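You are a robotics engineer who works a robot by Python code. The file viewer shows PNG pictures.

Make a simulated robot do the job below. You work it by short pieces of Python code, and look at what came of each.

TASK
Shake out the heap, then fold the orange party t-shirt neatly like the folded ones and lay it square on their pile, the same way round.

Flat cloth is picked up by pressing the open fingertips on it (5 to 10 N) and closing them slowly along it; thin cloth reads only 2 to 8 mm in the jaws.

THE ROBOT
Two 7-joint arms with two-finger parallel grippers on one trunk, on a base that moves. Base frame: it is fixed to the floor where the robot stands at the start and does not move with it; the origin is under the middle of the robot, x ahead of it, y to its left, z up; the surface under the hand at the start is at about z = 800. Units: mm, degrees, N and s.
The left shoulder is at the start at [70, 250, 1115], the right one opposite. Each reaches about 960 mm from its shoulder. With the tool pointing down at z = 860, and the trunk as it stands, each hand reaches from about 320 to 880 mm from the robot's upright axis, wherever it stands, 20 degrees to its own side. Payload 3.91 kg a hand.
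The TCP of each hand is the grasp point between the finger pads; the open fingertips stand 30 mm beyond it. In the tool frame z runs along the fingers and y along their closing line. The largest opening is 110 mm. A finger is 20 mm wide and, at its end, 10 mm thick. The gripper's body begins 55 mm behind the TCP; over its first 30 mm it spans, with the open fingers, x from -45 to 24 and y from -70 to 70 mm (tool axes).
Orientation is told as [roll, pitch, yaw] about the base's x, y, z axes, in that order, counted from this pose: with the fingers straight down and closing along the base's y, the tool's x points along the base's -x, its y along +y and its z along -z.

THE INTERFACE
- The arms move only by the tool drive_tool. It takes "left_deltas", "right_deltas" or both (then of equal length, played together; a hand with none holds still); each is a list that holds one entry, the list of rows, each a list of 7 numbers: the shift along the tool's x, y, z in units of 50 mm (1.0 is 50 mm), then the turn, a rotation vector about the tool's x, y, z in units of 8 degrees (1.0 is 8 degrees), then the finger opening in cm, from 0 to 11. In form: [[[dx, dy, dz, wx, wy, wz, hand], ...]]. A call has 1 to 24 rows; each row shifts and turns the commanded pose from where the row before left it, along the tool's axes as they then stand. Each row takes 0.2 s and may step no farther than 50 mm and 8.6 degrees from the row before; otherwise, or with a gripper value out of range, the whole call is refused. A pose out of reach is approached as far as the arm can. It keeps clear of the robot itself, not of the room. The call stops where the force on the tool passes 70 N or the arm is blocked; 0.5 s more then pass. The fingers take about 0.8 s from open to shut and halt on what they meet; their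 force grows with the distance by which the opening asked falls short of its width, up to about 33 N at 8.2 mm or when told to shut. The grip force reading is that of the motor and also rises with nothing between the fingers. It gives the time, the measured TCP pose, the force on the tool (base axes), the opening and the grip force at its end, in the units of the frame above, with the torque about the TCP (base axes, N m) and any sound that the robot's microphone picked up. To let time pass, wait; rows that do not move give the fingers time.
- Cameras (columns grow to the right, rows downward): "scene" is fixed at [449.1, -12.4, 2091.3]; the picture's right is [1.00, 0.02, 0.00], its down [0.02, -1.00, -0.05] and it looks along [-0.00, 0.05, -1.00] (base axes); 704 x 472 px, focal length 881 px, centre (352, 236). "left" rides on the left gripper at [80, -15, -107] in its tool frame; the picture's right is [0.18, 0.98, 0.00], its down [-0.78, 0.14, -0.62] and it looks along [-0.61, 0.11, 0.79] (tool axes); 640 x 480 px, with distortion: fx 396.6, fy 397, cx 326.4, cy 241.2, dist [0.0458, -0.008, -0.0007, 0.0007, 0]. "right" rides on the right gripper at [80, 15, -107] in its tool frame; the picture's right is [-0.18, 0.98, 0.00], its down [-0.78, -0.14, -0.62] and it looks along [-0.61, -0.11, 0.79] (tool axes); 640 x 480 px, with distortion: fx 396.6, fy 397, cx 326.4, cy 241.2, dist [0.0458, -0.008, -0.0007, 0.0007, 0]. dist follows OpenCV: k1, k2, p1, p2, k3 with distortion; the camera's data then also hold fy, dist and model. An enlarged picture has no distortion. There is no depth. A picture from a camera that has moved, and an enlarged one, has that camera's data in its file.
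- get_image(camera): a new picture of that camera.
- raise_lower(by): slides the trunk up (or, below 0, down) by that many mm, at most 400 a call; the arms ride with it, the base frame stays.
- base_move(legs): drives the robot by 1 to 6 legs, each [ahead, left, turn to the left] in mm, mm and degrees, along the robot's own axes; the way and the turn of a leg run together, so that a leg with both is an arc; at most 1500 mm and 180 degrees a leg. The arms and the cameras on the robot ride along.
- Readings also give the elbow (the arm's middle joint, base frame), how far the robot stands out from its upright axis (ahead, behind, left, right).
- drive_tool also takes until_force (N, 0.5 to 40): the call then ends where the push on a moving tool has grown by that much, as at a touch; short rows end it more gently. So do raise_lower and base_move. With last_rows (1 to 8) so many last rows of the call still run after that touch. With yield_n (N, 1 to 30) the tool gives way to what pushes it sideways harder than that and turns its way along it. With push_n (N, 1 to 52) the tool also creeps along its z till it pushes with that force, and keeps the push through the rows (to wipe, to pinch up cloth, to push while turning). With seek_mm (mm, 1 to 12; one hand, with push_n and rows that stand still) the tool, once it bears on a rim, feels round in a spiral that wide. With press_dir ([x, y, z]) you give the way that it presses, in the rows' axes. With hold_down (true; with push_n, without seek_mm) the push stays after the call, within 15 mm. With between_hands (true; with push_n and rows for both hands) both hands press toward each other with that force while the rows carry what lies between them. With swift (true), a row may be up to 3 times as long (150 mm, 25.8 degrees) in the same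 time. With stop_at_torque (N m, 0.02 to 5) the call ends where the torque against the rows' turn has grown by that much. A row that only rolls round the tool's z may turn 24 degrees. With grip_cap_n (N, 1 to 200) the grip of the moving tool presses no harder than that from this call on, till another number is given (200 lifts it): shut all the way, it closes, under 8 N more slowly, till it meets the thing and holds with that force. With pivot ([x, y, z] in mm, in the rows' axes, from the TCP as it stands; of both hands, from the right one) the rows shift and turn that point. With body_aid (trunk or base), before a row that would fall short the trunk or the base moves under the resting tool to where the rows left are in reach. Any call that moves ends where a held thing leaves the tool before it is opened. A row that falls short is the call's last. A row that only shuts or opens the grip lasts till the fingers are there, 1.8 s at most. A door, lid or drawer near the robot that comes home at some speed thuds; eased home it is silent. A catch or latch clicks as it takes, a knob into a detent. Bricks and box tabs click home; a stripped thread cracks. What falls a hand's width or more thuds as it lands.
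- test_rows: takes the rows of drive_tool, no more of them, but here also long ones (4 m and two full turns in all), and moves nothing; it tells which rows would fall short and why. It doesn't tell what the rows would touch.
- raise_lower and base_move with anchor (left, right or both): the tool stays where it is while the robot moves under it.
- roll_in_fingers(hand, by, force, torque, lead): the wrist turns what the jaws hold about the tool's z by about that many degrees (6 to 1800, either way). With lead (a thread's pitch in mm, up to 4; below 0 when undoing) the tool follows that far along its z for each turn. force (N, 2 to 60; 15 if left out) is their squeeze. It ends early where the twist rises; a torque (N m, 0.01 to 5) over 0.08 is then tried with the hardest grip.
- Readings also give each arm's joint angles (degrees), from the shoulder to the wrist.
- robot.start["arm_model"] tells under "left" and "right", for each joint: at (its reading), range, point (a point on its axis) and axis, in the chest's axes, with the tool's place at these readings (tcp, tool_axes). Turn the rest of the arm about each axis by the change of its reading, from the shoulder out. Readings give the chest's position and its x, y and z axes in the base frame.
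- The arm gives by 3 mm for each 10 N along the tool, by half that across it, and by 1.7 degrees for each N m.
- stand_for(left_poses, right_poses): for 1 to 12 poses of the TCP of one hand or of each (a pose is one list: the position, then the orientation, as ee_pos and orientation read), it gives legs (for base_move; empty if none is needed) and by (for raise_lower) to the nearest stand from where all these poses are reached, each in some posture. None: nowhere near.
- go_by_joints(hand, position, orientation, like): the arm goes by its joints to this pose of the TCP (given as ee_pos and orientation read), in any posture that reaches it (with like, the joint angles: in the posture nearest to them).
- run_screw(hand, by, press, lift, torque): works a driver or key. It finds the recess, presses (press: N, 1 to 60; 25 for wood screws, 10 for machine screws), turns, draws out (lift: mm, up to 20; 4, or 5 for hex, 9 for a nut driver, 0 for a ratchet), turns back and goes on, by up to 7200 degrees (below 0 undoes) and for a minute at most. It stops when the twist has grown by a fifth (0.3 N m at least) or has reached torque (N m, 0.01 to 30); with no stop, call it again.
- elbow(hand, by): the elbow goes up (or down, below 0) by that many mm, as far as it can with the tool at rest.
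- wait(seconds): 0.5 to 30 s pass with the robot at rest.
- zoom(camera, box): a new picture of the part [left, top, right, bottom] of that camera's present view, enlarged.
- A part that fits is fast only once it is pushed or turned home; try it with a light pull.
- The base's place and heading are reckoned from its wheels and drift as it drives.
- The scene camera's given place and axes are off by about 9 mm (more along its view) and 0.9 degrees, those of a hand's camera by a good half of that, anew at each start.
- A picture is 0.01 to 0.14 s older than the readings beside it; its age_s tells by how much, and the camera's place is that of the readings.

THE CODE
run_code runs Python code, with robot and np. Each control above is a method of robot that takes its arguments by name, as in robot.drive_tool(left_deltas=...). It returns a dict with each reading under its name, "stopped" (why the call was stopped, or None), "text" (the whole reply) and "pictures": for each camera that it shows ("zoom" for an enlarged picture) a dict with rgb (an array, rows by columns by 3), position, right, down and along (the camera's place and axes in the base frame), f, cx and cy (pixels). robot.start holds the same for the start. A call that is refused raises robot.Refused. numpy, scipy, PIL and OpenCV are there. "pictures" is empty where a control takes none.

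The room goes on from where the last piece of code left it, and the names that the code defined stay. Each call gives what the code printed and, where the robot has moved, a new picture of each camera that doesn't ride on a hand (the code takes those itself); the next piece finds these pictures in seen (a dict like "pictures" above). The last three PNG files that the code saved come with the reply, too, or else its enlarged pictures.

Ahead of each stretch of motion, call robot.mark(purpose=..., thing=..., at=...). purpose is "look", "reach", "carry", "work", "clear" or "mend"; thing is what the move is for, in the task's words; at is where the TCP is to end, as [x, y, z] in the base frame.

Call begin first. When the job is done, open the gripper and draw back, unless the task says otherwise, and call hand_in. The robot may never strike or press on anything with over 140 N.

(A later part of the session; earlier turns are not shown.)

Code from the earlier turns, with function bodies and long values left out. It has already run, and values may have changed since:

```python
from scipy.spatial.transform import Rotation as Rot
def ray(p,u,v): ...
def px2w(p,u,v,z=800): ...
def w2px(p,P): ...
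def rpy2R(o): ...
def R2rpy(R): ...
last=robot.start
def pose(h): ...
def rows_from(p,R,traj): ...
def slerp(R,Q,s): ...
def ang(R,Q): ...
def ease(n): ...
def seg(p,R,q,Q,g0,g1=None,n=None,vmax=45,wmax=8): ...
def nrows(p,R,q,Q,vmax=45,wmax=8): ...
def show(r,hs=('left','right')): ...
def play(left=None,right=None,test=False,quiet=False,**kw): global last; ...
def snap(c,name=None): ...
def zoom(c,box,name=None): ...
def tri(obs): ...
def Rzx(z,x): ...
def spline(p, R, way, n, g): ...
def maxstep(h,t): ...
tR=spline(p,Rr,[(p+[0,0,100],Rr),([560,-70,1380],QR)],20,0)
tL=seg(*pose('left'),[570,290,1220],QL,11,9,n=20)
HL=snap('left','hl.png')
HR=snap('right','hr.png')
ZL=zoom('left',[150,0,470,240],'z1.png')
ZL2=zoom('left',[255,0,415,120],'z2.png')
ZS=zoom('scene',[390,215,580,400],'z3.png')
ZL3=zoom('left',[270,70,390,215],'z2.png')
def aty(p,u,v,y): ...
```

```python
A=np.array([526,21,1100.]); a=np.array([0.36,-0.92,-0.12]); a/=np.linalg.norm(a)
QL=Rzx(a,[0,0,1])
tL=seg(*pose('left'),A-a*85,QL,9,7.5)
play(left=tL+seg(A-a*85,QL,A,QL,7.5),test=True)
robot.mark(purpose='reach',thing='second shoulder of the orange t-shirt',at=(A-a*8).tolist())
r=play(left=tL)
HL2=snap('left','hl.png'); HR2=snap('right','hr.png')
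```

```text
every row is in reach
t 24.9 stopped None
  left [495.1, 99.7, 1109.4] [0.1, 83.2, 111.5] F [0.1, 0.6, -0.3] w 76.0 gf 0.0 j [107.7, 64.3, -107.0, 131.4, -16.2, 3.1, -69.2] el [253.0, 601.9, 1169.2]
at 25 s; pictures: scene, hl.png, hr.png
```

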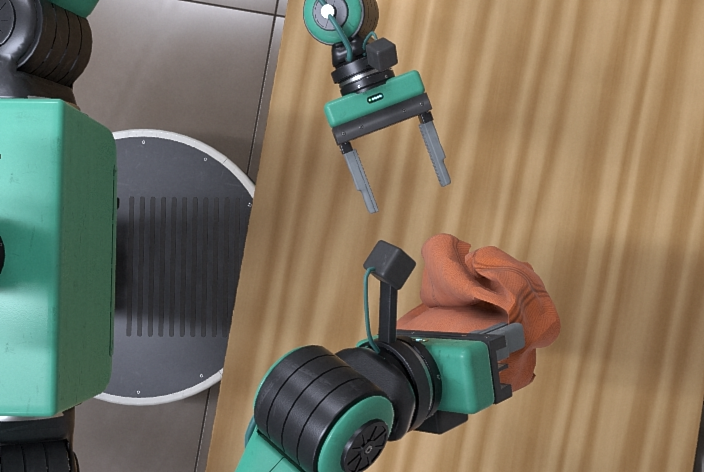

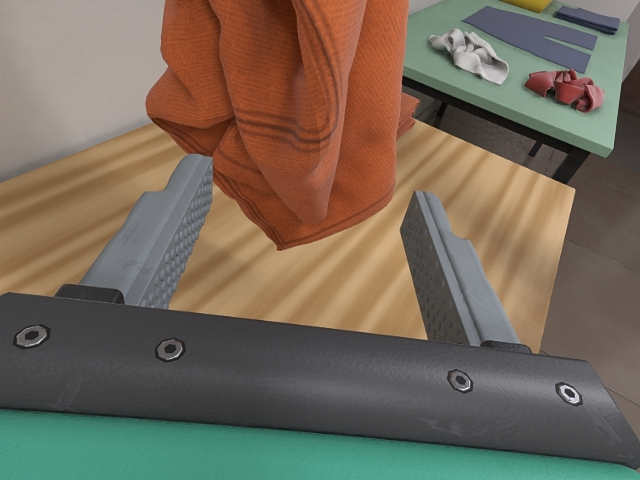

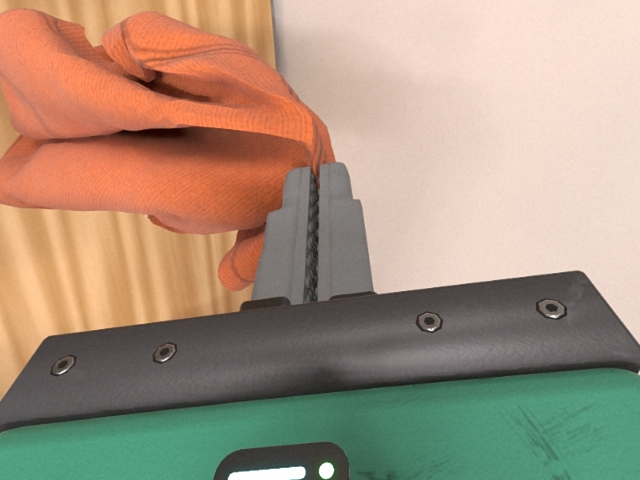

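```python
ZL4=zoom('left',[210,20,410,170],'z1.png')
print(tri([(ZL3,(378,290)),(HL2,(325,138))]))
print(tri([(ZL3,(195,268)),(HL2,(238,122))]))
S=snap('scene')
p,Rr=pose('left')
for sgn in (1,-1):
    tip=p+Rr[:,2]*30+Rr[:,1]*sgn*(38+5); print(tip.round(),w2px(S,tip).round())
```

```text
(array([ 527.2,   17.1, 1091.9]), array([2.4, 2.4]))
(array([ 585.8,    4.3, 1077.1]), array([1., 1.]))
[ 466.   56. 1106.] [368. 216.]
[ 546.   88. 1106.] [440. 190.]
at 25 s; pictures: z1.png
```

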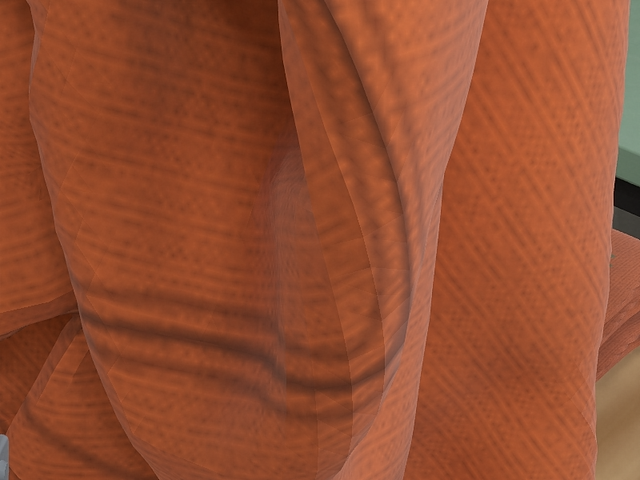

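```python
A=np.array([525,16,1088.]); a=np.array([0.55,-0.83,-0.1]); a/=np.linalg.norm(a)
QL=Rzx(a,[0,0,1])
q=A-a*8
tL=spline(*pose('left'),[(A-a*50,slerp(pose('left')[1],QL,0.7)),(q,QL)],6,7.5)
play(left=tL,test=True)
r=play(left=tL)
HL3=snap('left','hl.png')
```

```text
every row is in reach
t 27.1 stopped None
  left [520.4, 21.9, 1088.9] [-2.0, 83.8, 121.4] F [-0.1, 0.8, -0.5] w 76.0 gf 0.0 j [108.0, 47.5, -111.0, 132.1, -10.1, -26.0, -71.8] el [342.0, 532.9, 1197.0]
at 28 s; pictures: scene, hl.png
```

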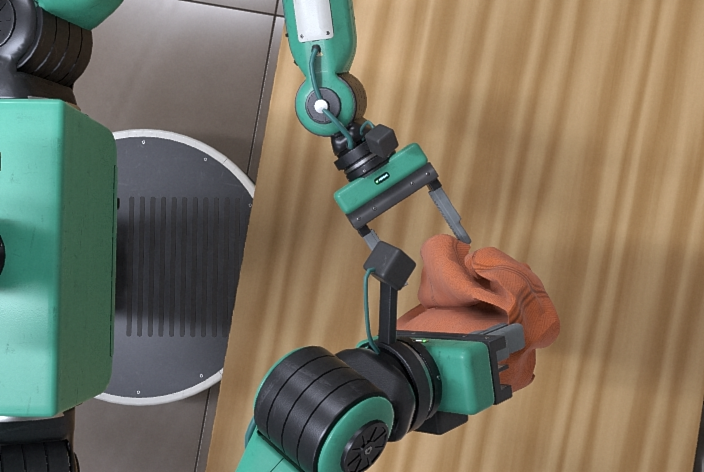

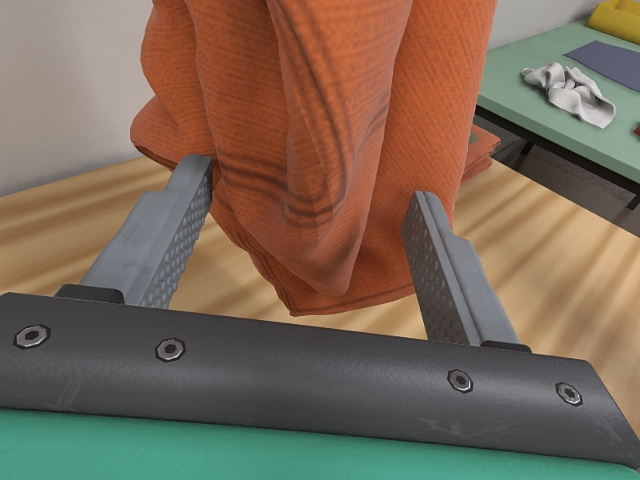

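```python
p,Rr=pose('left')
q=p+Rr[:,2]*3
r=play(left=[(q,Rr,g) for g in [6,4.5,3,1.5,0,0,0]])
HL3=snap('left','hl.png'); HR3=snap('right','hr.png')
for h in ('left','right'):
    p,Rr=pose(h); print(h,p+Rr[:,2]*25)
```

```text
t 30.7 stopped None
  left [522.9, 20.1, 1087.8] [-3.1, 84.0, 120.3] F [0.1, 0.8, -0.3] w 2.5 gf 33.0 j [107.5, 47.3, -110.8, 131.7, -10.6, -26.1, -71.7] el [344.0, 530.9, 1195.0]
left [ 5.36593023e+02 -6.53125333e-01  1.08519061e+03]
right [ 575.40684986  -66.58201483 1360.07149447]
at 31 s; pictures: scene, hl.png, hr.png
```

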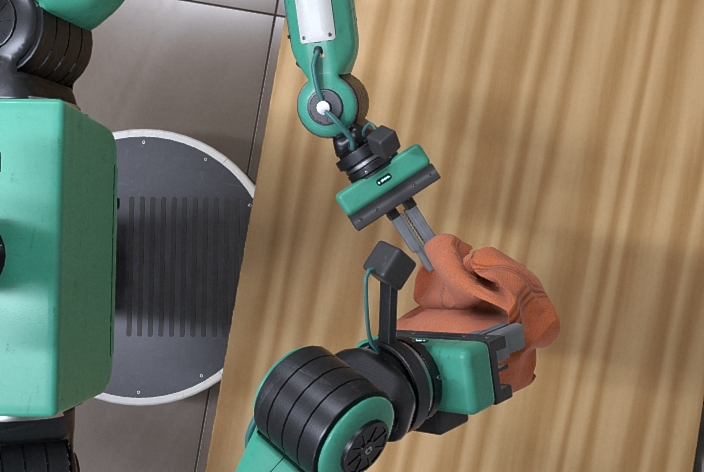

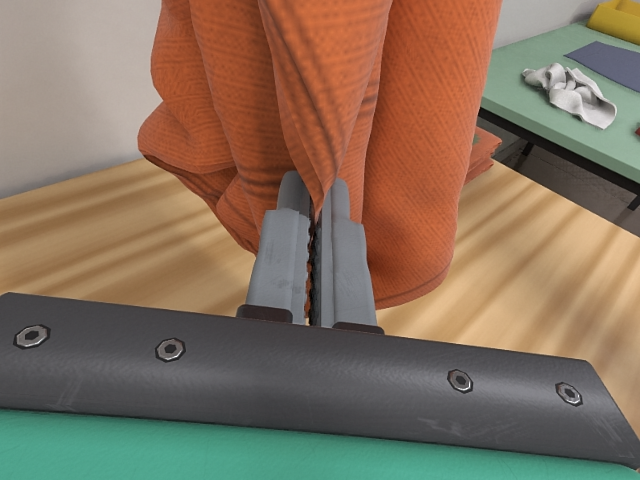

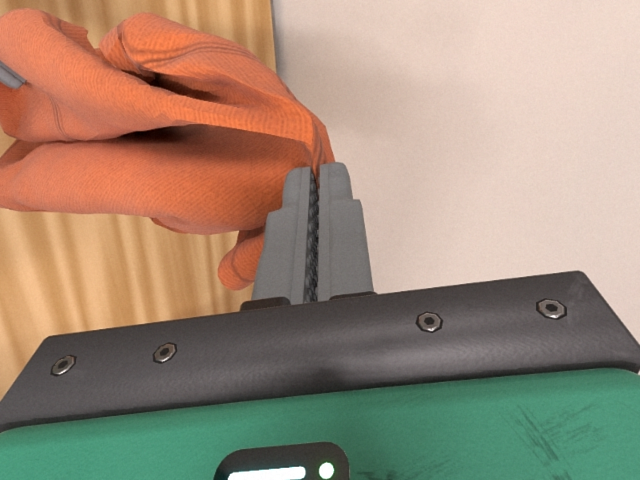

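```python
TIP=22
def tip(h):
    p,Rr=pose(h); return p+Rr[:,2]*TIP
def tcp_traj(tt): return [(np.asarray(p)-R[:,2]*TIP,R,g) for p,R,g in tt]
def dist_check(tL,tR):
    d=[np.linalg.norm((a[0]+a[1][:,2]*TIP)-(b[0]+b[1][:,2]*TIP)) for a,b in zip(tL,tR)]
    return np.round(d)
QR=Rzx([0.65,0.12,-0.75],[0,1,0]); QL=Rzx([0.65,-0.12,-0.75],[0,-1,0])
n=14
tr0,tl0=tip('right'),tip('left')
trE=np.array([575,-70,1325.]); tlE=np.array([575,205,1325.])
d0=tl0-tr0; d1=tlE-trE
tl=[];tr=[]
for s in ease(n):
    pr=tr0+(trE-tr0)*s
    d=d0*(1-s)+d1*s; d=d/np.linalg.norm(d)*(np.linalg.norm(d0)*(1-s)+np.linalg.norm(d1)*s-25*np.sin(np.pi*s))
    tr.append((pr,slerp(pose('right')[1],QR,s),0)); tl.append((pr+d,slerp(pose('left')[1],QL,s),0))
tL,tR=tcp_traj(tl),tcp_traj(tr)
print(dist_check(tL,tR),maxstep('left',tL))
r=play(left=tL,right=tR,test=True)
if 'every row' in r['text']:
    robot.mark(purpose='work',thing='orange t-shirt, spread by both shoulders',at=tL[-1][0].tolist())
    r=play(left=tL,right=tR)
    HL=snap('left','hl.png'); HR=snap('right','hr.png')
```

```text
[284. 277. 271. 266. 261. 258. 256. 256. 257. 260. 263. 268. 272. 275.] (np.float64(28.5), np.float64(6.2))
left hand would fall short: row 7, 8, 9, 10, 11, 12, 13, 14 (row 7: joint 7 at its end (1 is at the shoulder); short by 29.0 mm and 6.0 degrees; another posture of the arm reaches the last pose; with body_aid the robot looks for a place from which the rows are in reach)
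at 31 s; pictures: scene
```

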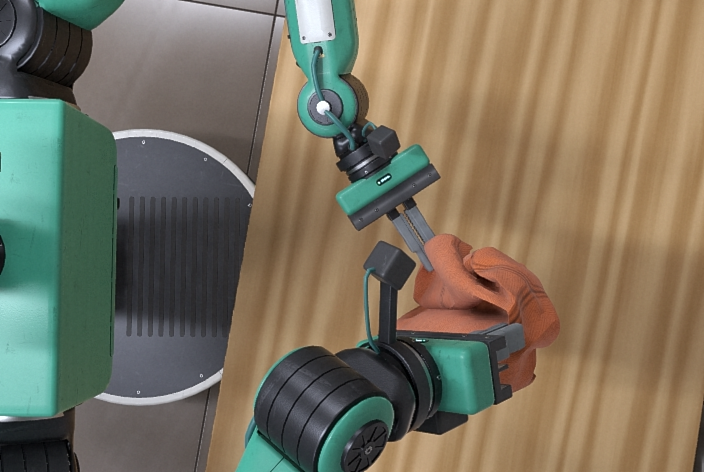

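```python
AM=robot.start['arm_model']
def fk(h,j,rd=None):
    rd=rd or last
    m=AM[h]; T=np.eye(4); pts=[]
    for i in range(7):
        ax=np.array(m['axis'][i]); ax/=np.linalg.norm(ax); pt=np.array(m['point'][i])
        pts.append(T[:3,:3]@pt+T[:3,3])
        Rj=Rot.from_rotvec(ax*np.radians(j[i]-m['at'][i])).as_matrix()
        Tj=np.eye(4); Tj[:3,:3]=Rj; Tj[:3,3]=pt-Rj@pt; T=T@Tj
    p=T[:3,:3]@np.array(m['tcp'])+T[:3,3]; R=T[:3,:3]@np.array(m['tool_axes']).T
    C=np.array(rd['chest axes']).T; c=np.array(rd['chest position'])
    return C@p+c, C@R, [C@x+c for x in pts]
for h in ('left','right'):
    p_,R_,pts=fk(h,last[h+'_joint angles']); print(p_.round(),pose(h)[0],ang(R_,pose(h)[1]))
from scipy.spatial.transform import Slerp
def mk(Rmid,smid,n=16):
    tl=[];tr=[]
    sl=Slerp([0,smid,1],Rot.from_matrix(np.array([pose('left')[1],Rmid,QL])))
    for s in np.clip(ease(n),0,1):
        pr=tr0+(trE-tr0)*s
        d=d0*(1-s)+d1*s; d=d/np.linalg.norm(d)*(np.linalg.norm(d0)*(1-s)+np.linalg.norm(d1)*s-25*np.sin(np.pi*s))
        tr.append((pr,slerp(pose('right')[1],QR,s),0)); tl.append((pr+d,sl(s).as_matrix(),0))
    return tcp_traj(tl),tcp_traj(tr)
for zmid,sm in [([0.2,-1,-0.1],0.25),([0.15,-1,-0.25],0.25)]:
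    tL,tR=mk(Rzx(zmid,[0,0,1]),sm)
    print(maxstep('left',tL)); r=play(left=tL,right=tR,test=True)
```

```text
[ 519.   20. 1090.] [ 522.9   20.1 1087.8] 0.24664490063203057
[ 552.  -72. 1379.] [ 558.   -71.6 1377.3] 0.22392907904009454
(np.float64(25.2), np.float64(7.4))
every row is in reach
(np.float64(24.9), np.float64(6.9))
every row is in reach
at 31 s; pictures: scene
```

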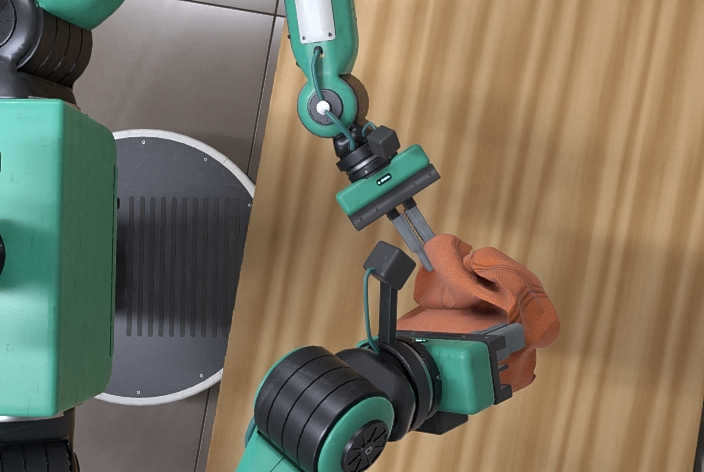

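```python
tL,tR=mk(Rzx([0.2,-1,-0.1],[0,0,1]),0.25)
robot.mark(purpose='work',thing='orange t-shirt, spread by both shoulders',at=tL[-1][0].tolist())
r=play(left=tL,right=tR)
HL=snap('left','hl.png'); HR=snap('right','hr.png')
ZS=zoom('scene',[380,0,704,400],'z3.png')
```

```text
t 35.2 stopped None
  left [561.0, 208.8, 1340.6] [-41.1, 5.3, 85.5] F [-0.3, 0.3, 0.3] w 2.5 gf 32.7 j [151.8, 43.9, -112.1, 101.6, -72.6, 74.5, -37.2] el [219.1, 514.1, 1378.2]
  right [560.7, -72.0, 1341.2] [41.2, 5.6, -85.9] F [-0.4, 0.3, -0.4] w 2.1 gf 21.5 j [147.5, 28.1, -106.0, 97.1, -73.6, 74.1, -24.2] el [268.9, -421.1, 1418.2]
at 36 s; pictures: scene, hl.png, hr.png, z3.png
```

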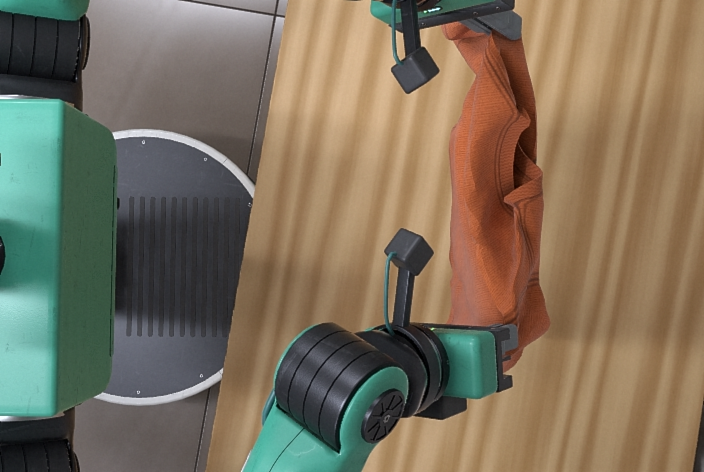

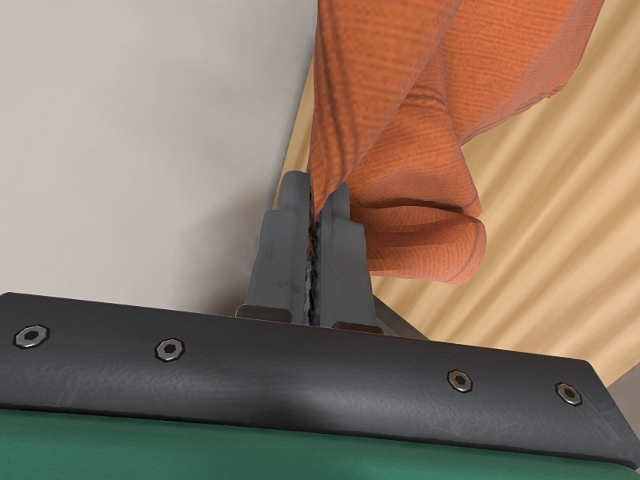

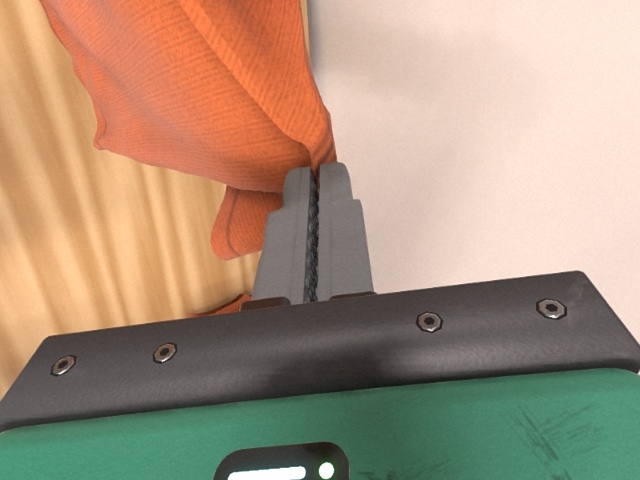

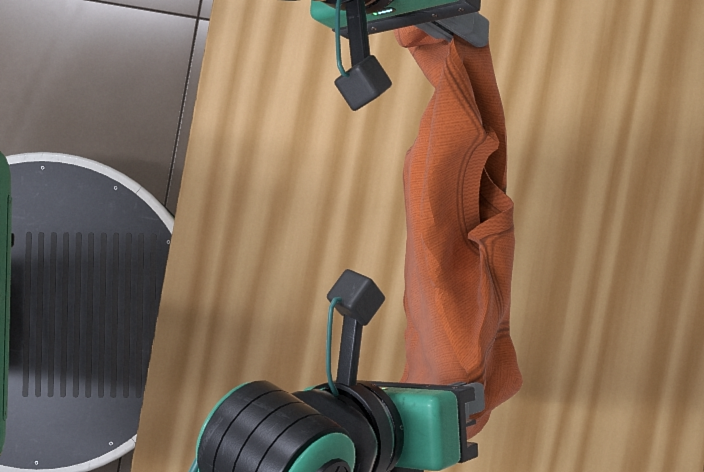

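```python
ZS=zoom('scene',[400,0,620,200],'z1.png'); ZS2=zoom('scene',[400,180,620,390],'z2.png')
```

```text
at 36 s; pictures: z1.png, z2.png
```

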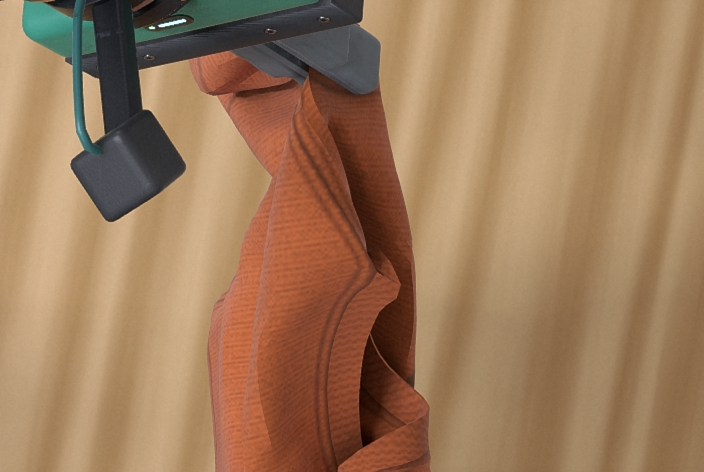

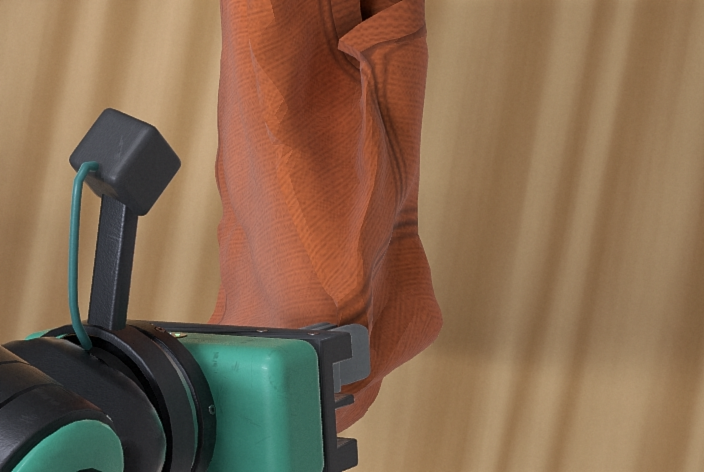

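```python
tl0=tip('left'); tr0=tip('right')
QR2=Rzx([0.1,1,-0.2],[0,0,1])
trE=np.array([560,115,1115.])
d0=tr0-tl0; d1=trE-tl0; tr=[]
n=12
for s in ease(n):
    d=d0*(1-s)+d1*s; d=d/np.linalg.norm(d)*(np.linalg.norm(d0)*(1-s)+np.linalg.norm(d1)*s-10*np.sin(np.pi*s))
    tr.append((tl0+d,slerp(pose('right')[1],QR2,s),0))
a_=QR2[:,2]
tr+=[(trE,QR2,3),(trE-a_*5,QR2,6),(trE-a_*30,QR2,7.5),(trE-a_*60,QR2,7.5),(trE-a_*80,QR2,7.5)]
tR=tcp_traj(tr)
print(maxstep('right',tR))
r=play(right=tR,test=True)
if 'every row' in r['text']:
    robot.mark(purpose='mend',thing='right-hand grip on the shoulder of the orange t-shirt',at=tR[-1][0].tolist())
    r=play(right=tR)
    HL=snap('left','hl.png'); HR=snap('right','hr.png')
```

```text
(np.float64(30.0), np.float64(7.2))
every row is in reach
t 40.0 stopped None
  right [549.2, 14.6, 1134.6] [-1.4, 78.4, -96.7] F [-0.5, 0.0, 0.2] w 75.2 gf 0.1 j [88.3, 42.3, -79.1, 111.3, -51.0, 26.1, -36.8] el [379.1, -505.1, 1113.1]
at 41 s; pictures: scene, hl.png, hr.png
```

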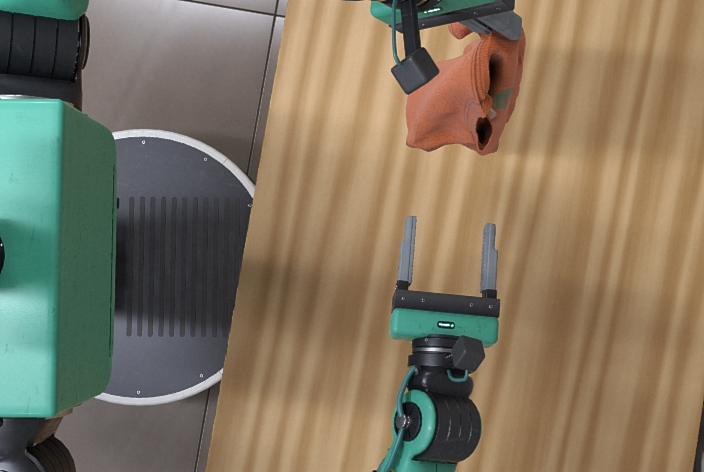

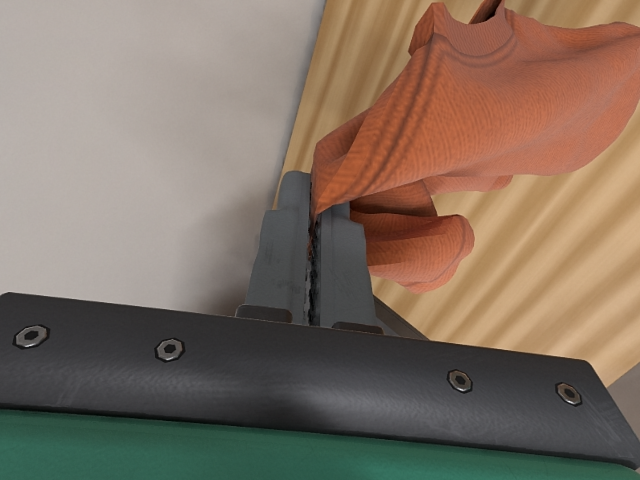

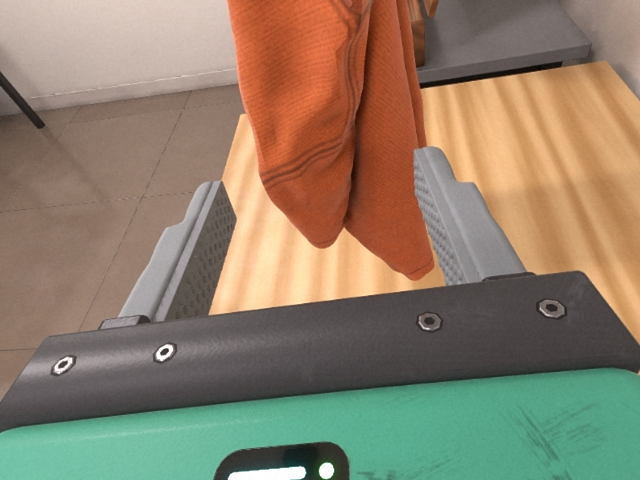

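```python
HR=snap('right'); S=snap('scene'); HL=snap('left')
ZR=zoom('right',[200,0,470,290],'z1.png'); ZS=zoom('scene',[390,20,560,175],'z2.png'); ZL=zoom('left',[380,0,640,195],'z3.png')
SOFF=np.array([-8.,-5,0])
def fixS(p):
    p=dict(p); p['position']=p['position']+SOFF; return p
for y in (130,150,170): print(y,[aty(HR,*uv,y).tolist() for uv in [(352,125),(262,180),(360,20),(322,247),(420,280)]])
for z in (1200,1100,1050): print(z,[px2w(fixS(S),*uv,z=z).round()[:2].tolist() for uv in [(484,155),(497,148),(462,146),(410,146),(430,151)]])
```

```text
130 [[572.0, 130.0, 1098.0], [509.0, 130.0, 1074.0], [584.0, 130.0, 1154.0], [534.0, 130.0, 995.0], [613.0, 130.0, 919.0]]
150 [[574.0, 150.0, 1085.0], [505.0, 150.0, 1058.0], [586.0, 150.0, 1146.0], [532.0, 150.0, 972.0], [619.0, 150.0, 889.0]]
170 [[576.0, 170.0, 1072.0], [500.0, 170.0, 1042.0], [589.0, 170.0, 1138.0], [530.0, 170.0, 948.0], [624.0, 170.0, 858.0]]
1200 [[573.0, 110.0], [586.0, 117.0], [550.0, 118.0], [497.0, 117.0], [518.0, 113.0]]
1100 [[588.0, 124.0], [602.0, 132.0], [562.0, 134.0], [504.0, 132.0], [526.0, 127.0]]
1050 [[595.0, 131.0], [610.0, 140.0], [569.0, 141.0], [507.0, 140.0], [531.0, 134.0]]
at 42 s; pictures: z1.png, z2.png, z3.png
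```

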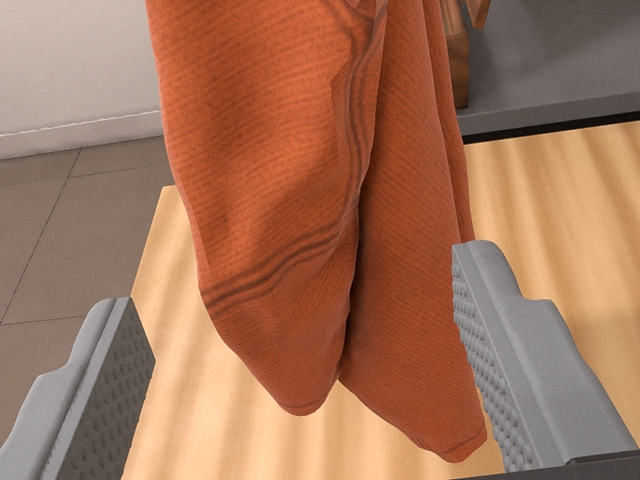

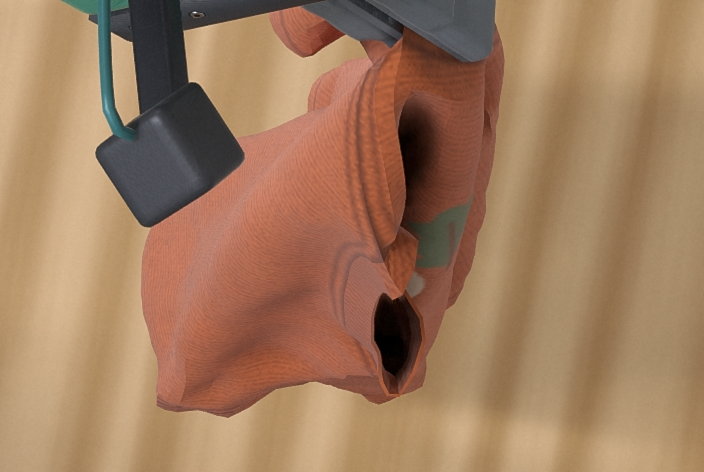

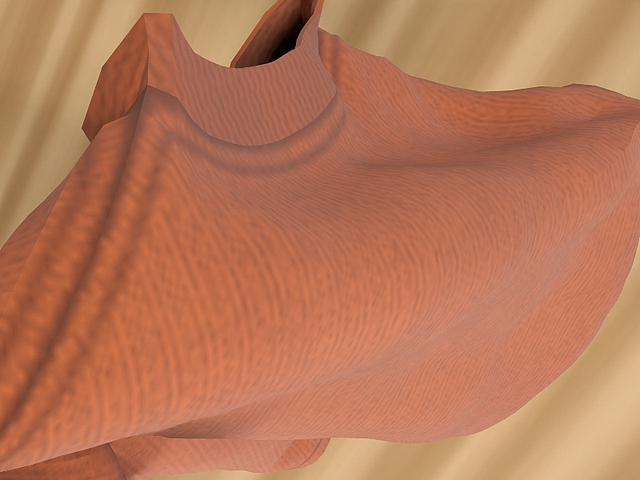

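```python
A=np.array([575,135,1090.]); a=np.array([-0.45,0.88,-0.2]); a/=np.linalg.norm(a)
QR2=Rzx(a,[0,0,1])
tR=seg(*pose('right'),A-a*62,QR2,7.5,6.5)
r=play(right=tR+seg(A-a*62,QR2,A,QR2,6.5),test=True)
if 'every row' in r['text']:
    robot.mark(purpose='reach',thing='right shoulder of the orange t-shirt',at=(A-a*8).tolist())
    r=play(right=tR)
    HR2=snap('right','hr.png'); ZR2=zoom('right',[200,40,440,220],'z1.png')
```

```text
every row is in reach
t 44.2 stopped None
  right [602.8, 80.2, 1103.1] [0.6, 78.6, -62.6] F [-0.4, -0.2, 0.0] w 65.1 gf 0.0 j [78.5, 18.4, -66.9, 75.4, -35.1, 69.0, -68.5] el [448.9, -359.0, 1050.1]
at 45 s; pictures: scene, hr.png, z1.png
```

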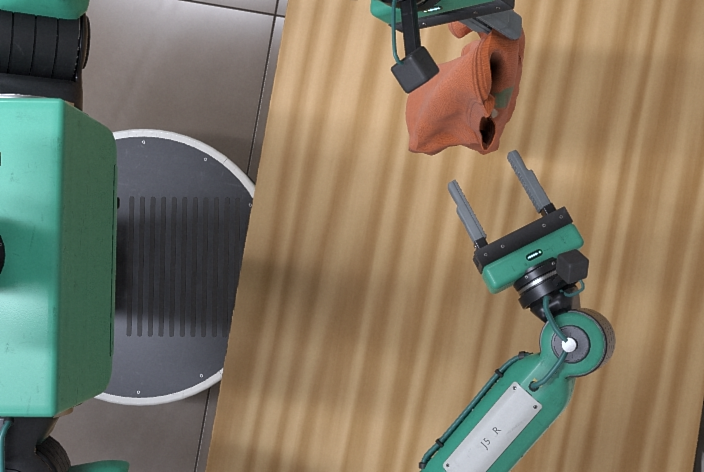

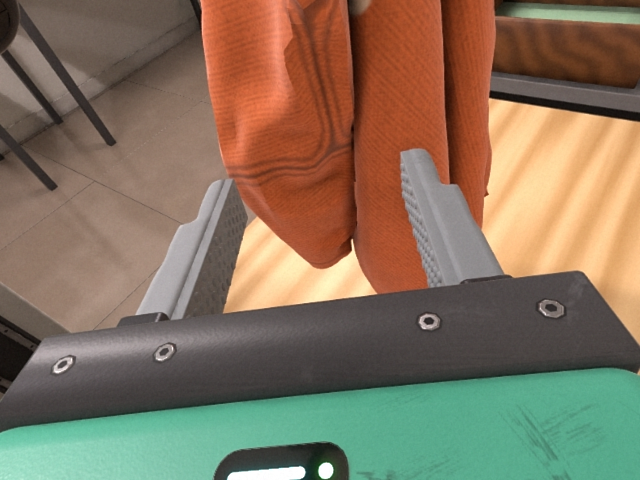

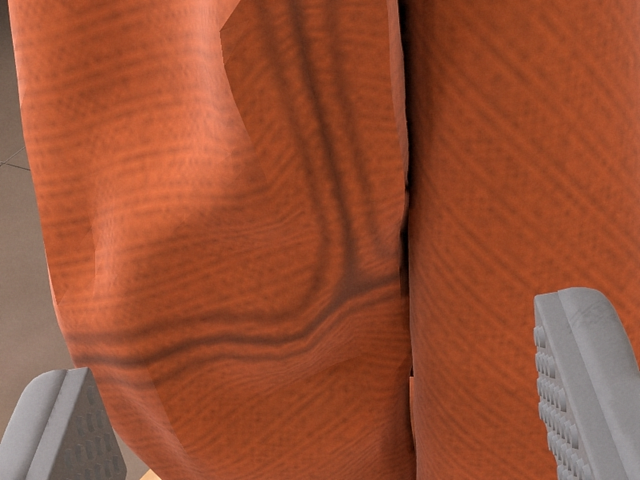

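```python
S=fixS(snap('scene')); ZS=fixS(zoom('scene',[430,80,550,190],'z2.png'))
print('shoulder',tri([(ZR,(350,205)),(ZR2,(350,290))]))
print('seam left',tri([(ZR,(215,300)),(ZR2,(110,358))]))
print('neck',tri([(HR,(357,20)),(HR2,(305,-12))]))
def hslice(p,uv,z): return px2w(p,*uv,z=z).round()[:2]
for uv in [(354,150),(356,200),(400,150),(447,150)]:
    print(uv,[aty(HR2,*uv,y).tolist() for y in (150,170,190)])
for uv in [(357,120),(390,120),(418,120)]:
    print(uv,[aty(HR,*uv,y).tolist() for y in (150,170,190)])
```

```text
shoulder (array([ 574.1,  142.2, 1088.9]), array([0.6, 0.6]))
seam left (array([ 513.2,  138.6, 1062.9]), array([0.3, 0.3]))
neck (array([ 582.3,  130.3, 1157.3]), array([2.8, 2.8]))
(354, 150) [[582.0, 150.0, 1083.0], [572.0, 170.0, 1066.0], [561.0, 190.0, 1050.0]]
(356, 200) [[578.0, 150.0, 1048.0], [568.0, 170.0, 1027.0], [557.0, 190.0, 1005.0]]
(400, 150) [[605.0, 150.0, 1087.0], [598.0, 170.0, 1070.0], [591.0, 190.0, 1054.0]]
(447, 150) [[626.0, 150.0, 1090.0], [622.0, 170.0, 1074.0], [618.0, 190.0, 1058.0]]
(357, 120) [[578.0, 150.0, 1088.0], [580.0, 170.0, 1075.0], [582.0, 190.0, 1062.0]]
(390, 120) [[599.0, 150.0, 1082.0], [603.0, 170.0, 1068.0], [607.0, 190.0, 1055.0]]
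(418, 120) [[618.0, 150.0, 1077.0], [623.0, 170.0, 1063.0], [629.0, 190.0, 1049.0]]
at 45 s; pictures: z2.png
```

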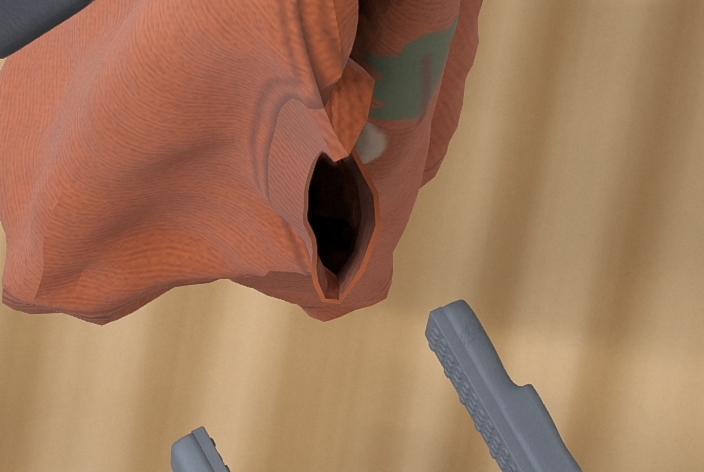

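```python
A=np.array([574,142,1086.]); a=np.array([-0.72,0.68,-0.18]); a/=np.linalg.norm(a)
QR3=Rzx(a,[0,0,1])
tR=spline(*pose('right'),[(A-a*48,slerp(pose('right')[1],QR3,0.85)),(A-a*14,QR3)],6,[6.5,4.0,4.0])
r=play(right=tR,test=True)
if 'every row' in r['text']:
    r=play(right=tR)
    HR3=snap('right','hr.png'); ZR3=zoom('right',[200,80,440,260],'z1.png')
```

```text
every row is in reach
t 46.2 stopped None
  right [584.3, 133.3, 1088.2] [-0.8, 79.8, -44.1] F [-0.3, -0.2, 0.1] w 41.2 gf 0.0 j [79.4, 3.9, -67.1, 57.7, -31.9, 89.7, -77.4] el [464.7, -259.1, 1051.9]
at 47 s; pictures: scene, hr.png, z1.png
```

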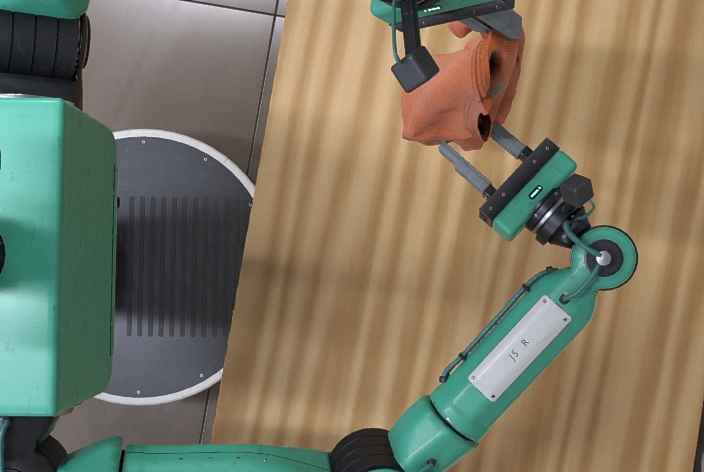

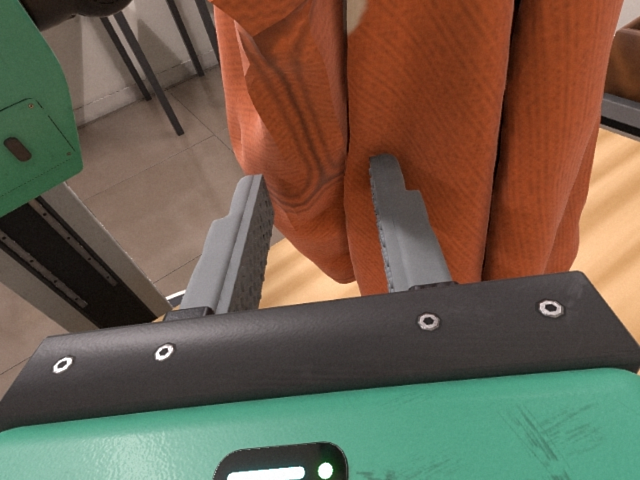

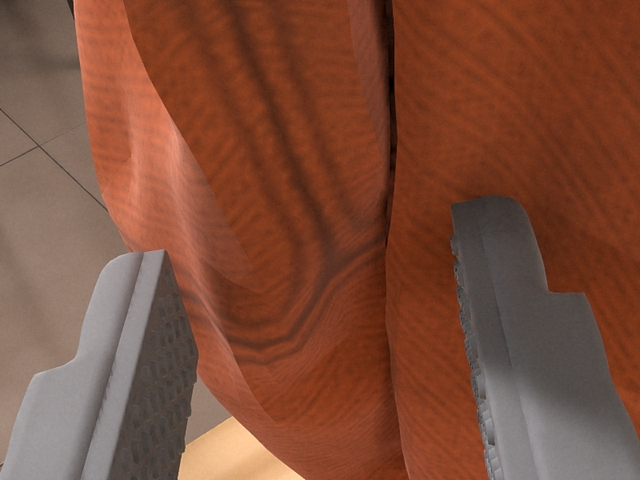

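```python
def Rz(d): return Rot.from_euler('z',d,degrees=True).as_matrix()
tl0=tip('left'); RL=pose('left')[1]
n=8
tL=tcp_traj([(tl0,Rz(-35*s)@RL,0) for s in ease(n)]+[(tl0,Rz(-35)@RL,0)]*2)
a=np.array([-0.76,0.64,-0.15]); a/=np.linalg.norm(a); QR3=Rzx(a,[0,0,1])
A=np.array([539,150,1087.])
tR=seg(*pose('right'),A-a*85,QR3,4.0,n=3)
print(A-a*85)
r=play(left=tL,right=tR,test=True)
if 'every row' in r['text']:
    robot.mark(purpose='mend',thing='right shoulder of the orange t-shirt, turned toward the fingers',at=(A-a*85).tolist())
    r=play(left=tL,right=tR)
    HR3=snap('right','hr.png'); ZR3=zoom('right',[200,40,440,220],'z1.png'); ZS=fixS(zoom('scene',[380,20,560,190],'z2.png'))
```

```text
[ 603.28895106   95.86193595 1099.68860876]
every row is in reach
t 50.5 stopped None
  left [564.6, 216.7, 1341.2] [-41.0, 5.4, 50.7] F [-0.5, 0.2, -0.3] w 2.5 gf 33.3 j [141.3, 50.5, -101.9, 95.3, -56.7, 73.0, -78.2] el [242.3, 546.0, 1324.0]
  right [603.0, 95.6, 1100.2] [2.4, 81.3, -37.7] F [-0.1, -0.1, -0.4] w 41.2 gf 0.1 j [81.4, 4.8, -67.2, 52.6, -28.1, 97.5, -79.8] el [467.1, -265.1, 1063.9]
at 53 s; pictures: scene, hr.png, z1.png, z2.png
```

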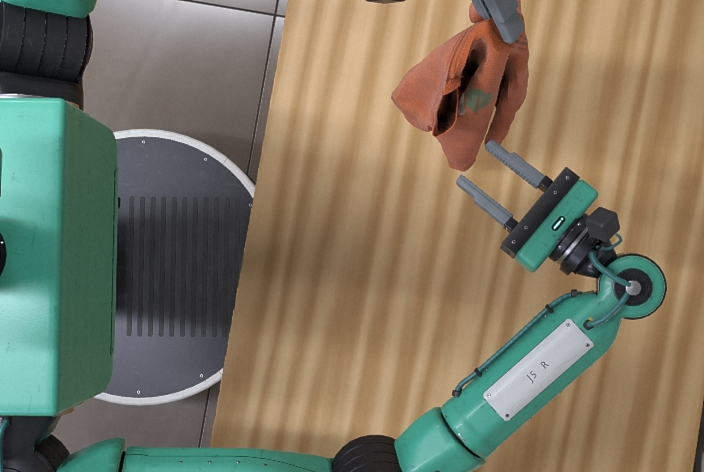

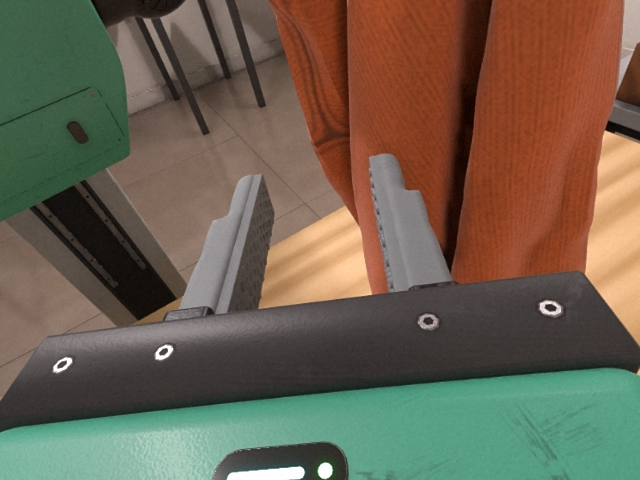

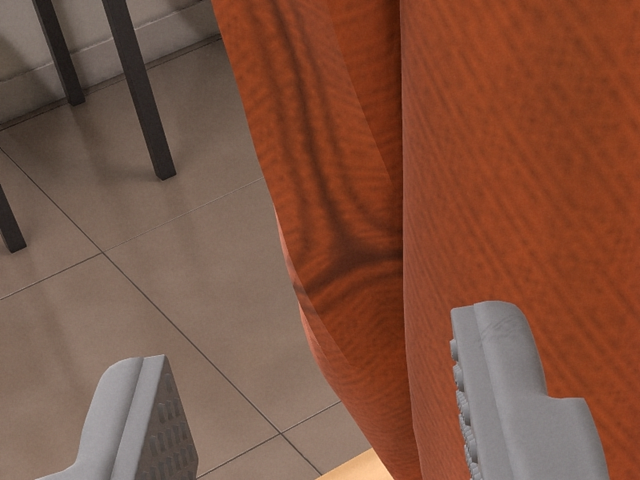

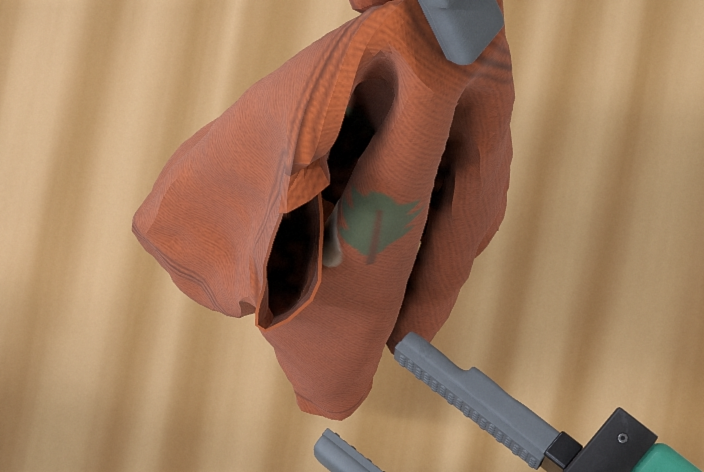

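```python
print('shoulder',tri([(ZR3,(340,265)),(ZS,(243,316))]))
for z in (1150,1090,1000,900): print(z,[px2w(ZS,*uv,z=z).round()[:2].tolist() for uv in [(133,228),(243,316),(262,330),(300,410),(335,420),(372,385),(400,310),(380,225)]])
for uv in [(300,300),(340,265),(402,265),(402,0),(402,130),(410,400)]:
    print(uv,[px2w(ZR3,*uv,z=z).round().tolist() for z in (1150,1120,1105,1090,1075)])
p,Rr=pose('right')
for sgn in (1,-1): print(p+Rr[:,2]*30+Rr[:,1]*sgn*20)
HL=snap('left','hl.png')
ZS2=fixS(zoom('scene',[405,85,495,175],'z2.png'))
```

```text
shoulder (array([ 530.1,  152.8, 1078.2]), array([2.8, 2.8]))
1150 [[479.0, 172.0], [523.0, 138.0], [530.0, 133.0], [545.0, 102.0], [559.0, 99.0], [573.0, 113.0], [583.0, 142.0], [575.0, 175.0]]
1090 [[482.0, 184.0], [528.0, 148.0], [536.0, 143.0], [552.0, 110.0], [566.0, 106.0], [581.0, 121.0], [592.0, 152.0], [584.0, 187.0]]
1000 [[485.0, 202.0], [536.0, 163.0], [544.0, 157.0], [562.0, 121.0], [578.0, 117.0], [594.0, 133.0], [606.0, 167.0], [596.0, 206.0]]
900 [[489.0, 222.0], [544.0, 180.0], [554.0, 173.0], [573.0, 134.0], [590.0, 130.0], [608.0, 147.0], [621.0, 184.0], [611.0, 226.0]]
(300, 300) [[625.0, 84.0, 1150.0], [586.0, 109.0, 1120.0], [567.0, 121.0, 1105.0], [548.0, 133.0, 1090.0], [529.0, 146.0, 1075.0]]
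(340, 265) [[624.0, 89.0, 1150.0], [585.0, 117.0, 1120.0], [566.0, 131.0, 1105.0], [546.0, 145.0, 1090.0], [527.0, 159.0, 1075.0]]
(402, 265) [[628.0, 92.0, 1150.0], [592.0, 121.0, 1120.0], [574.0, 136.0, 1105.0], [556.0, 151.0, 1090.0], [538.0, 166.0, 1075.0]]
(402, 0) [[591.0, 128.0, 1150.0], [530.0, 182.0, 1120.0], [499.0, 208.0, 1105.0], [469.0, 235.0, 1090.0], [439.0, 262.0, 1075.0]]
(402, 130) [[612.0, 107.0, 1150.0], [566.0, 147.0, 1120.0], [543.0, 167.0, 1105.0], [519.0, 187.0, 1090.0], [496.0, 206.0, 1075.0]]
(410, 400) [[640.0, 81.0, 1150.0], [612.0, 103.0, 1120.0], [598.0, 115.0, 1105.0], [584.0, 126.0, 1090.0], [569.0, 137.0, 1075.0]]
[ 593.20008358  130.01712608 1095.79283875]
[ 567.45038767   99.40848406 1095.53947292]
at 54 s; pictures: hl.png, z2.png
```

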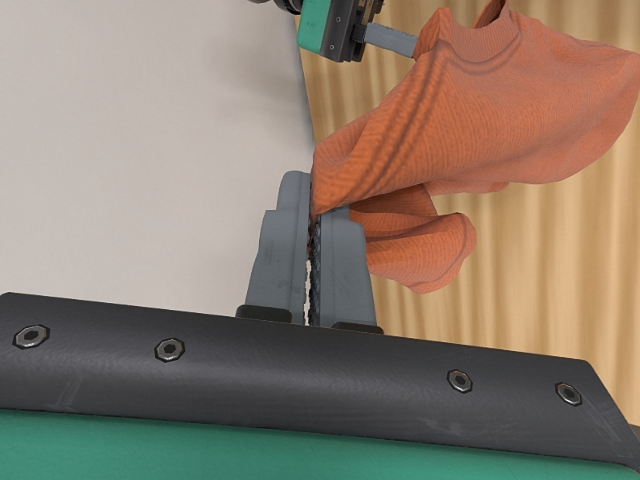

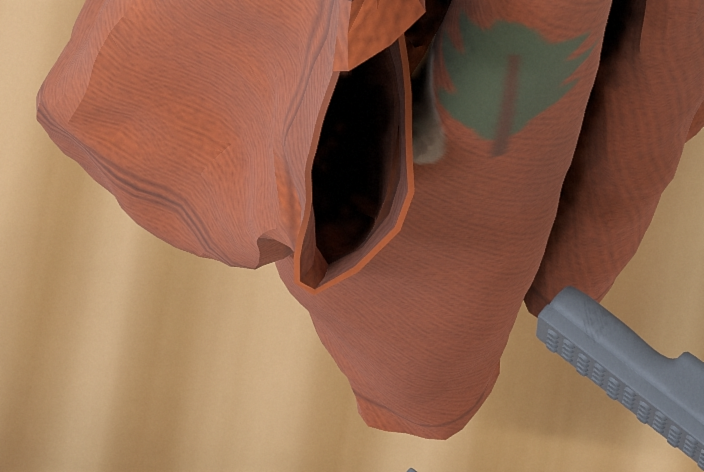

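```python
a=np.array([-0.2,0.98,-0.18]); a/=np.linalg.norm(a); QR3=Rzx(a,[0,0,1])
A=np.array([521,150,1080.])
q=A-a*46
tR=spline(*pose('right'),[([560,85,1094],slerp(pose('right')[1],QR3,0.6)),(q,QR3)],7,[4,3.8,3.8])
print(maxstep('right',tR))
r=play(right=tR,test=True)
if 'every row' in r['text']:
    robot.mark(purpose='reach',thing='right shoulder of the orange t-shirt',at=(A-a*8).tolist())
    r=play(right=tR)
    HR4=snap('right','hr.png'); ZR4=zoom('right',[200,60,440,240],'z1.png'); ZS=fixS(zoom('scene',[390,80,510,200],'z2.png'))
```

```text
(np.float64(16.5), np.float64(6.4))
every row is in reach
t 55.6 stopped None
  right [530.1, 106.0, 1087.8] [0.0, 79.8, -78.8] F [-0.1, -0.2, -0.1] w 38.0 gf 0.2 j [77.9, 27.0, -73.4, 100.9, -45.1, 37.5, -53.1] el [427.9, -413.9, 1045.2]
at 56 s; pictures: scene, hr.png, z1.png, z2.png
```

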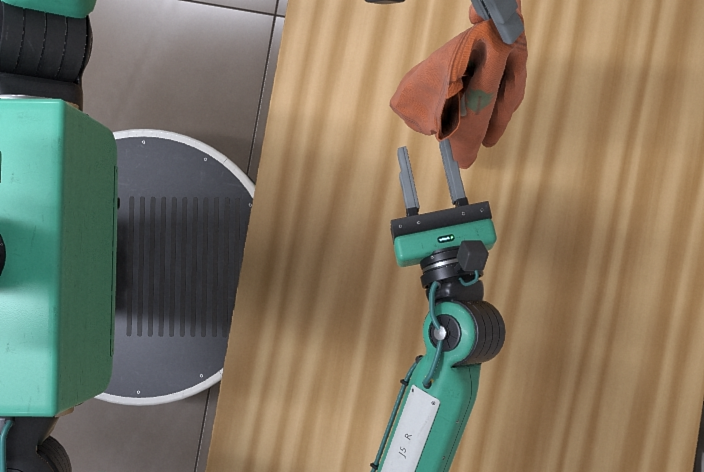

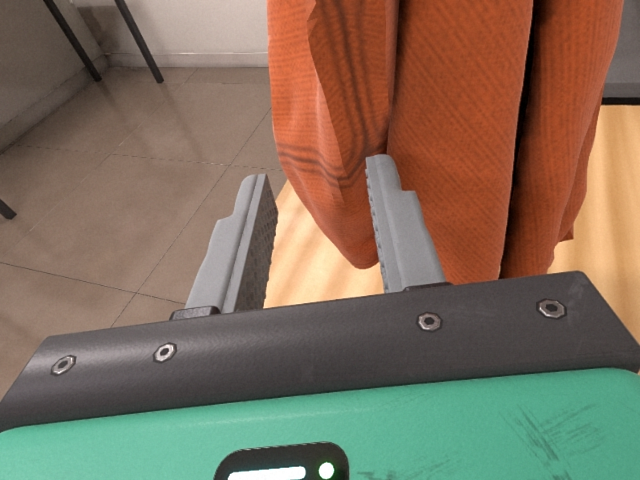

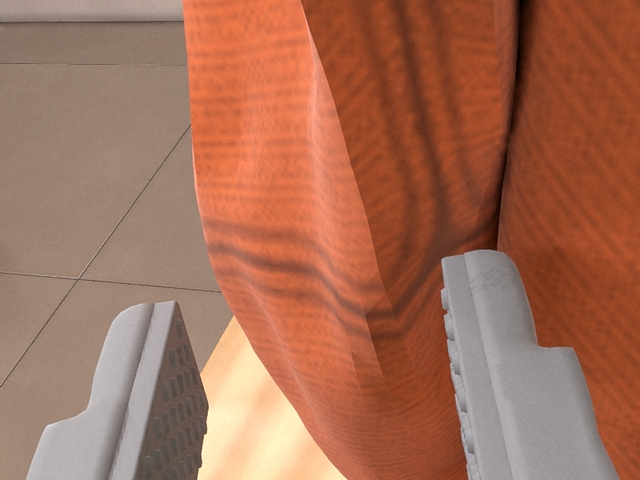

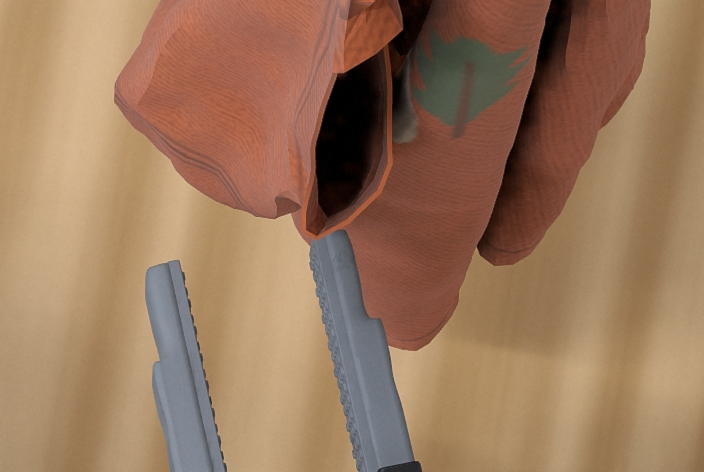

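```python
p,Rr=pose('right')
X,res=tri([(ZR3,(340,265)),(ZR4,(432,250))]); print(X,res,(Rr.T@(X-p)).round(1))
X2,res=tri([(ZS,(278,215)),(ZR4,(385,320))]); print(X2,res,(Rr.T@(X2-p)).round(1))
def intool(pic,uv,zt,h='right'):
    p,Rr=pose(h); o=Rr.T@(pic['position']-p); d=Rr.T@ray(pic,*uv); return (o+d*(zt-o[2])/d[2]).round(1)
for uv in [(432,250),(500,240),(442,258),(175,302),(207,412)]: print(uv,[intool(ZR4,uv,z).tolist() for z in (30,45,60,70)])
```

```text
[ 537.   151.9 1084.7] [1.7 1.7] [ 4.7 15.7 43.5]
[ 528.9  149.5 1075.4] [0.7 0.7] [-4.6  7.3 44.4]
(432, 250) [[13.2, 15.4, 30.0], [5.8, 15.6, 45.0], [-1.6, 15.7, 60.0], [-6.5, 15.8, 70.0]]
(500, 240) [[13.0, 24.9, 30.0], [5.6, 26.1, 45.0], [-1.8, 27.3, 60.0], [-6.7, 28.0, 70.0]]
(442, 258) [[11.7, 16.7, 30.0], [4.2, 16.9, 45.0], [-3.4, 17.2, 60.0], [-8.4, 17.4, 70.0]]
(175, 302) [[11.7, -22.2, 30.0], [4.1, -26.2, 45.0], [-3.4, -30.2, 60.0], [-8.4, -32.8, 70.0]]
(207, 412) [[-7.8, -22.5, 30.0], [-17.5, -26.5, 45.0], [-27.2, -30.5, 60.0], [-33.6, -33.2, 70.0]]
at 56 s; pictures: none, as the robot has not moved
```

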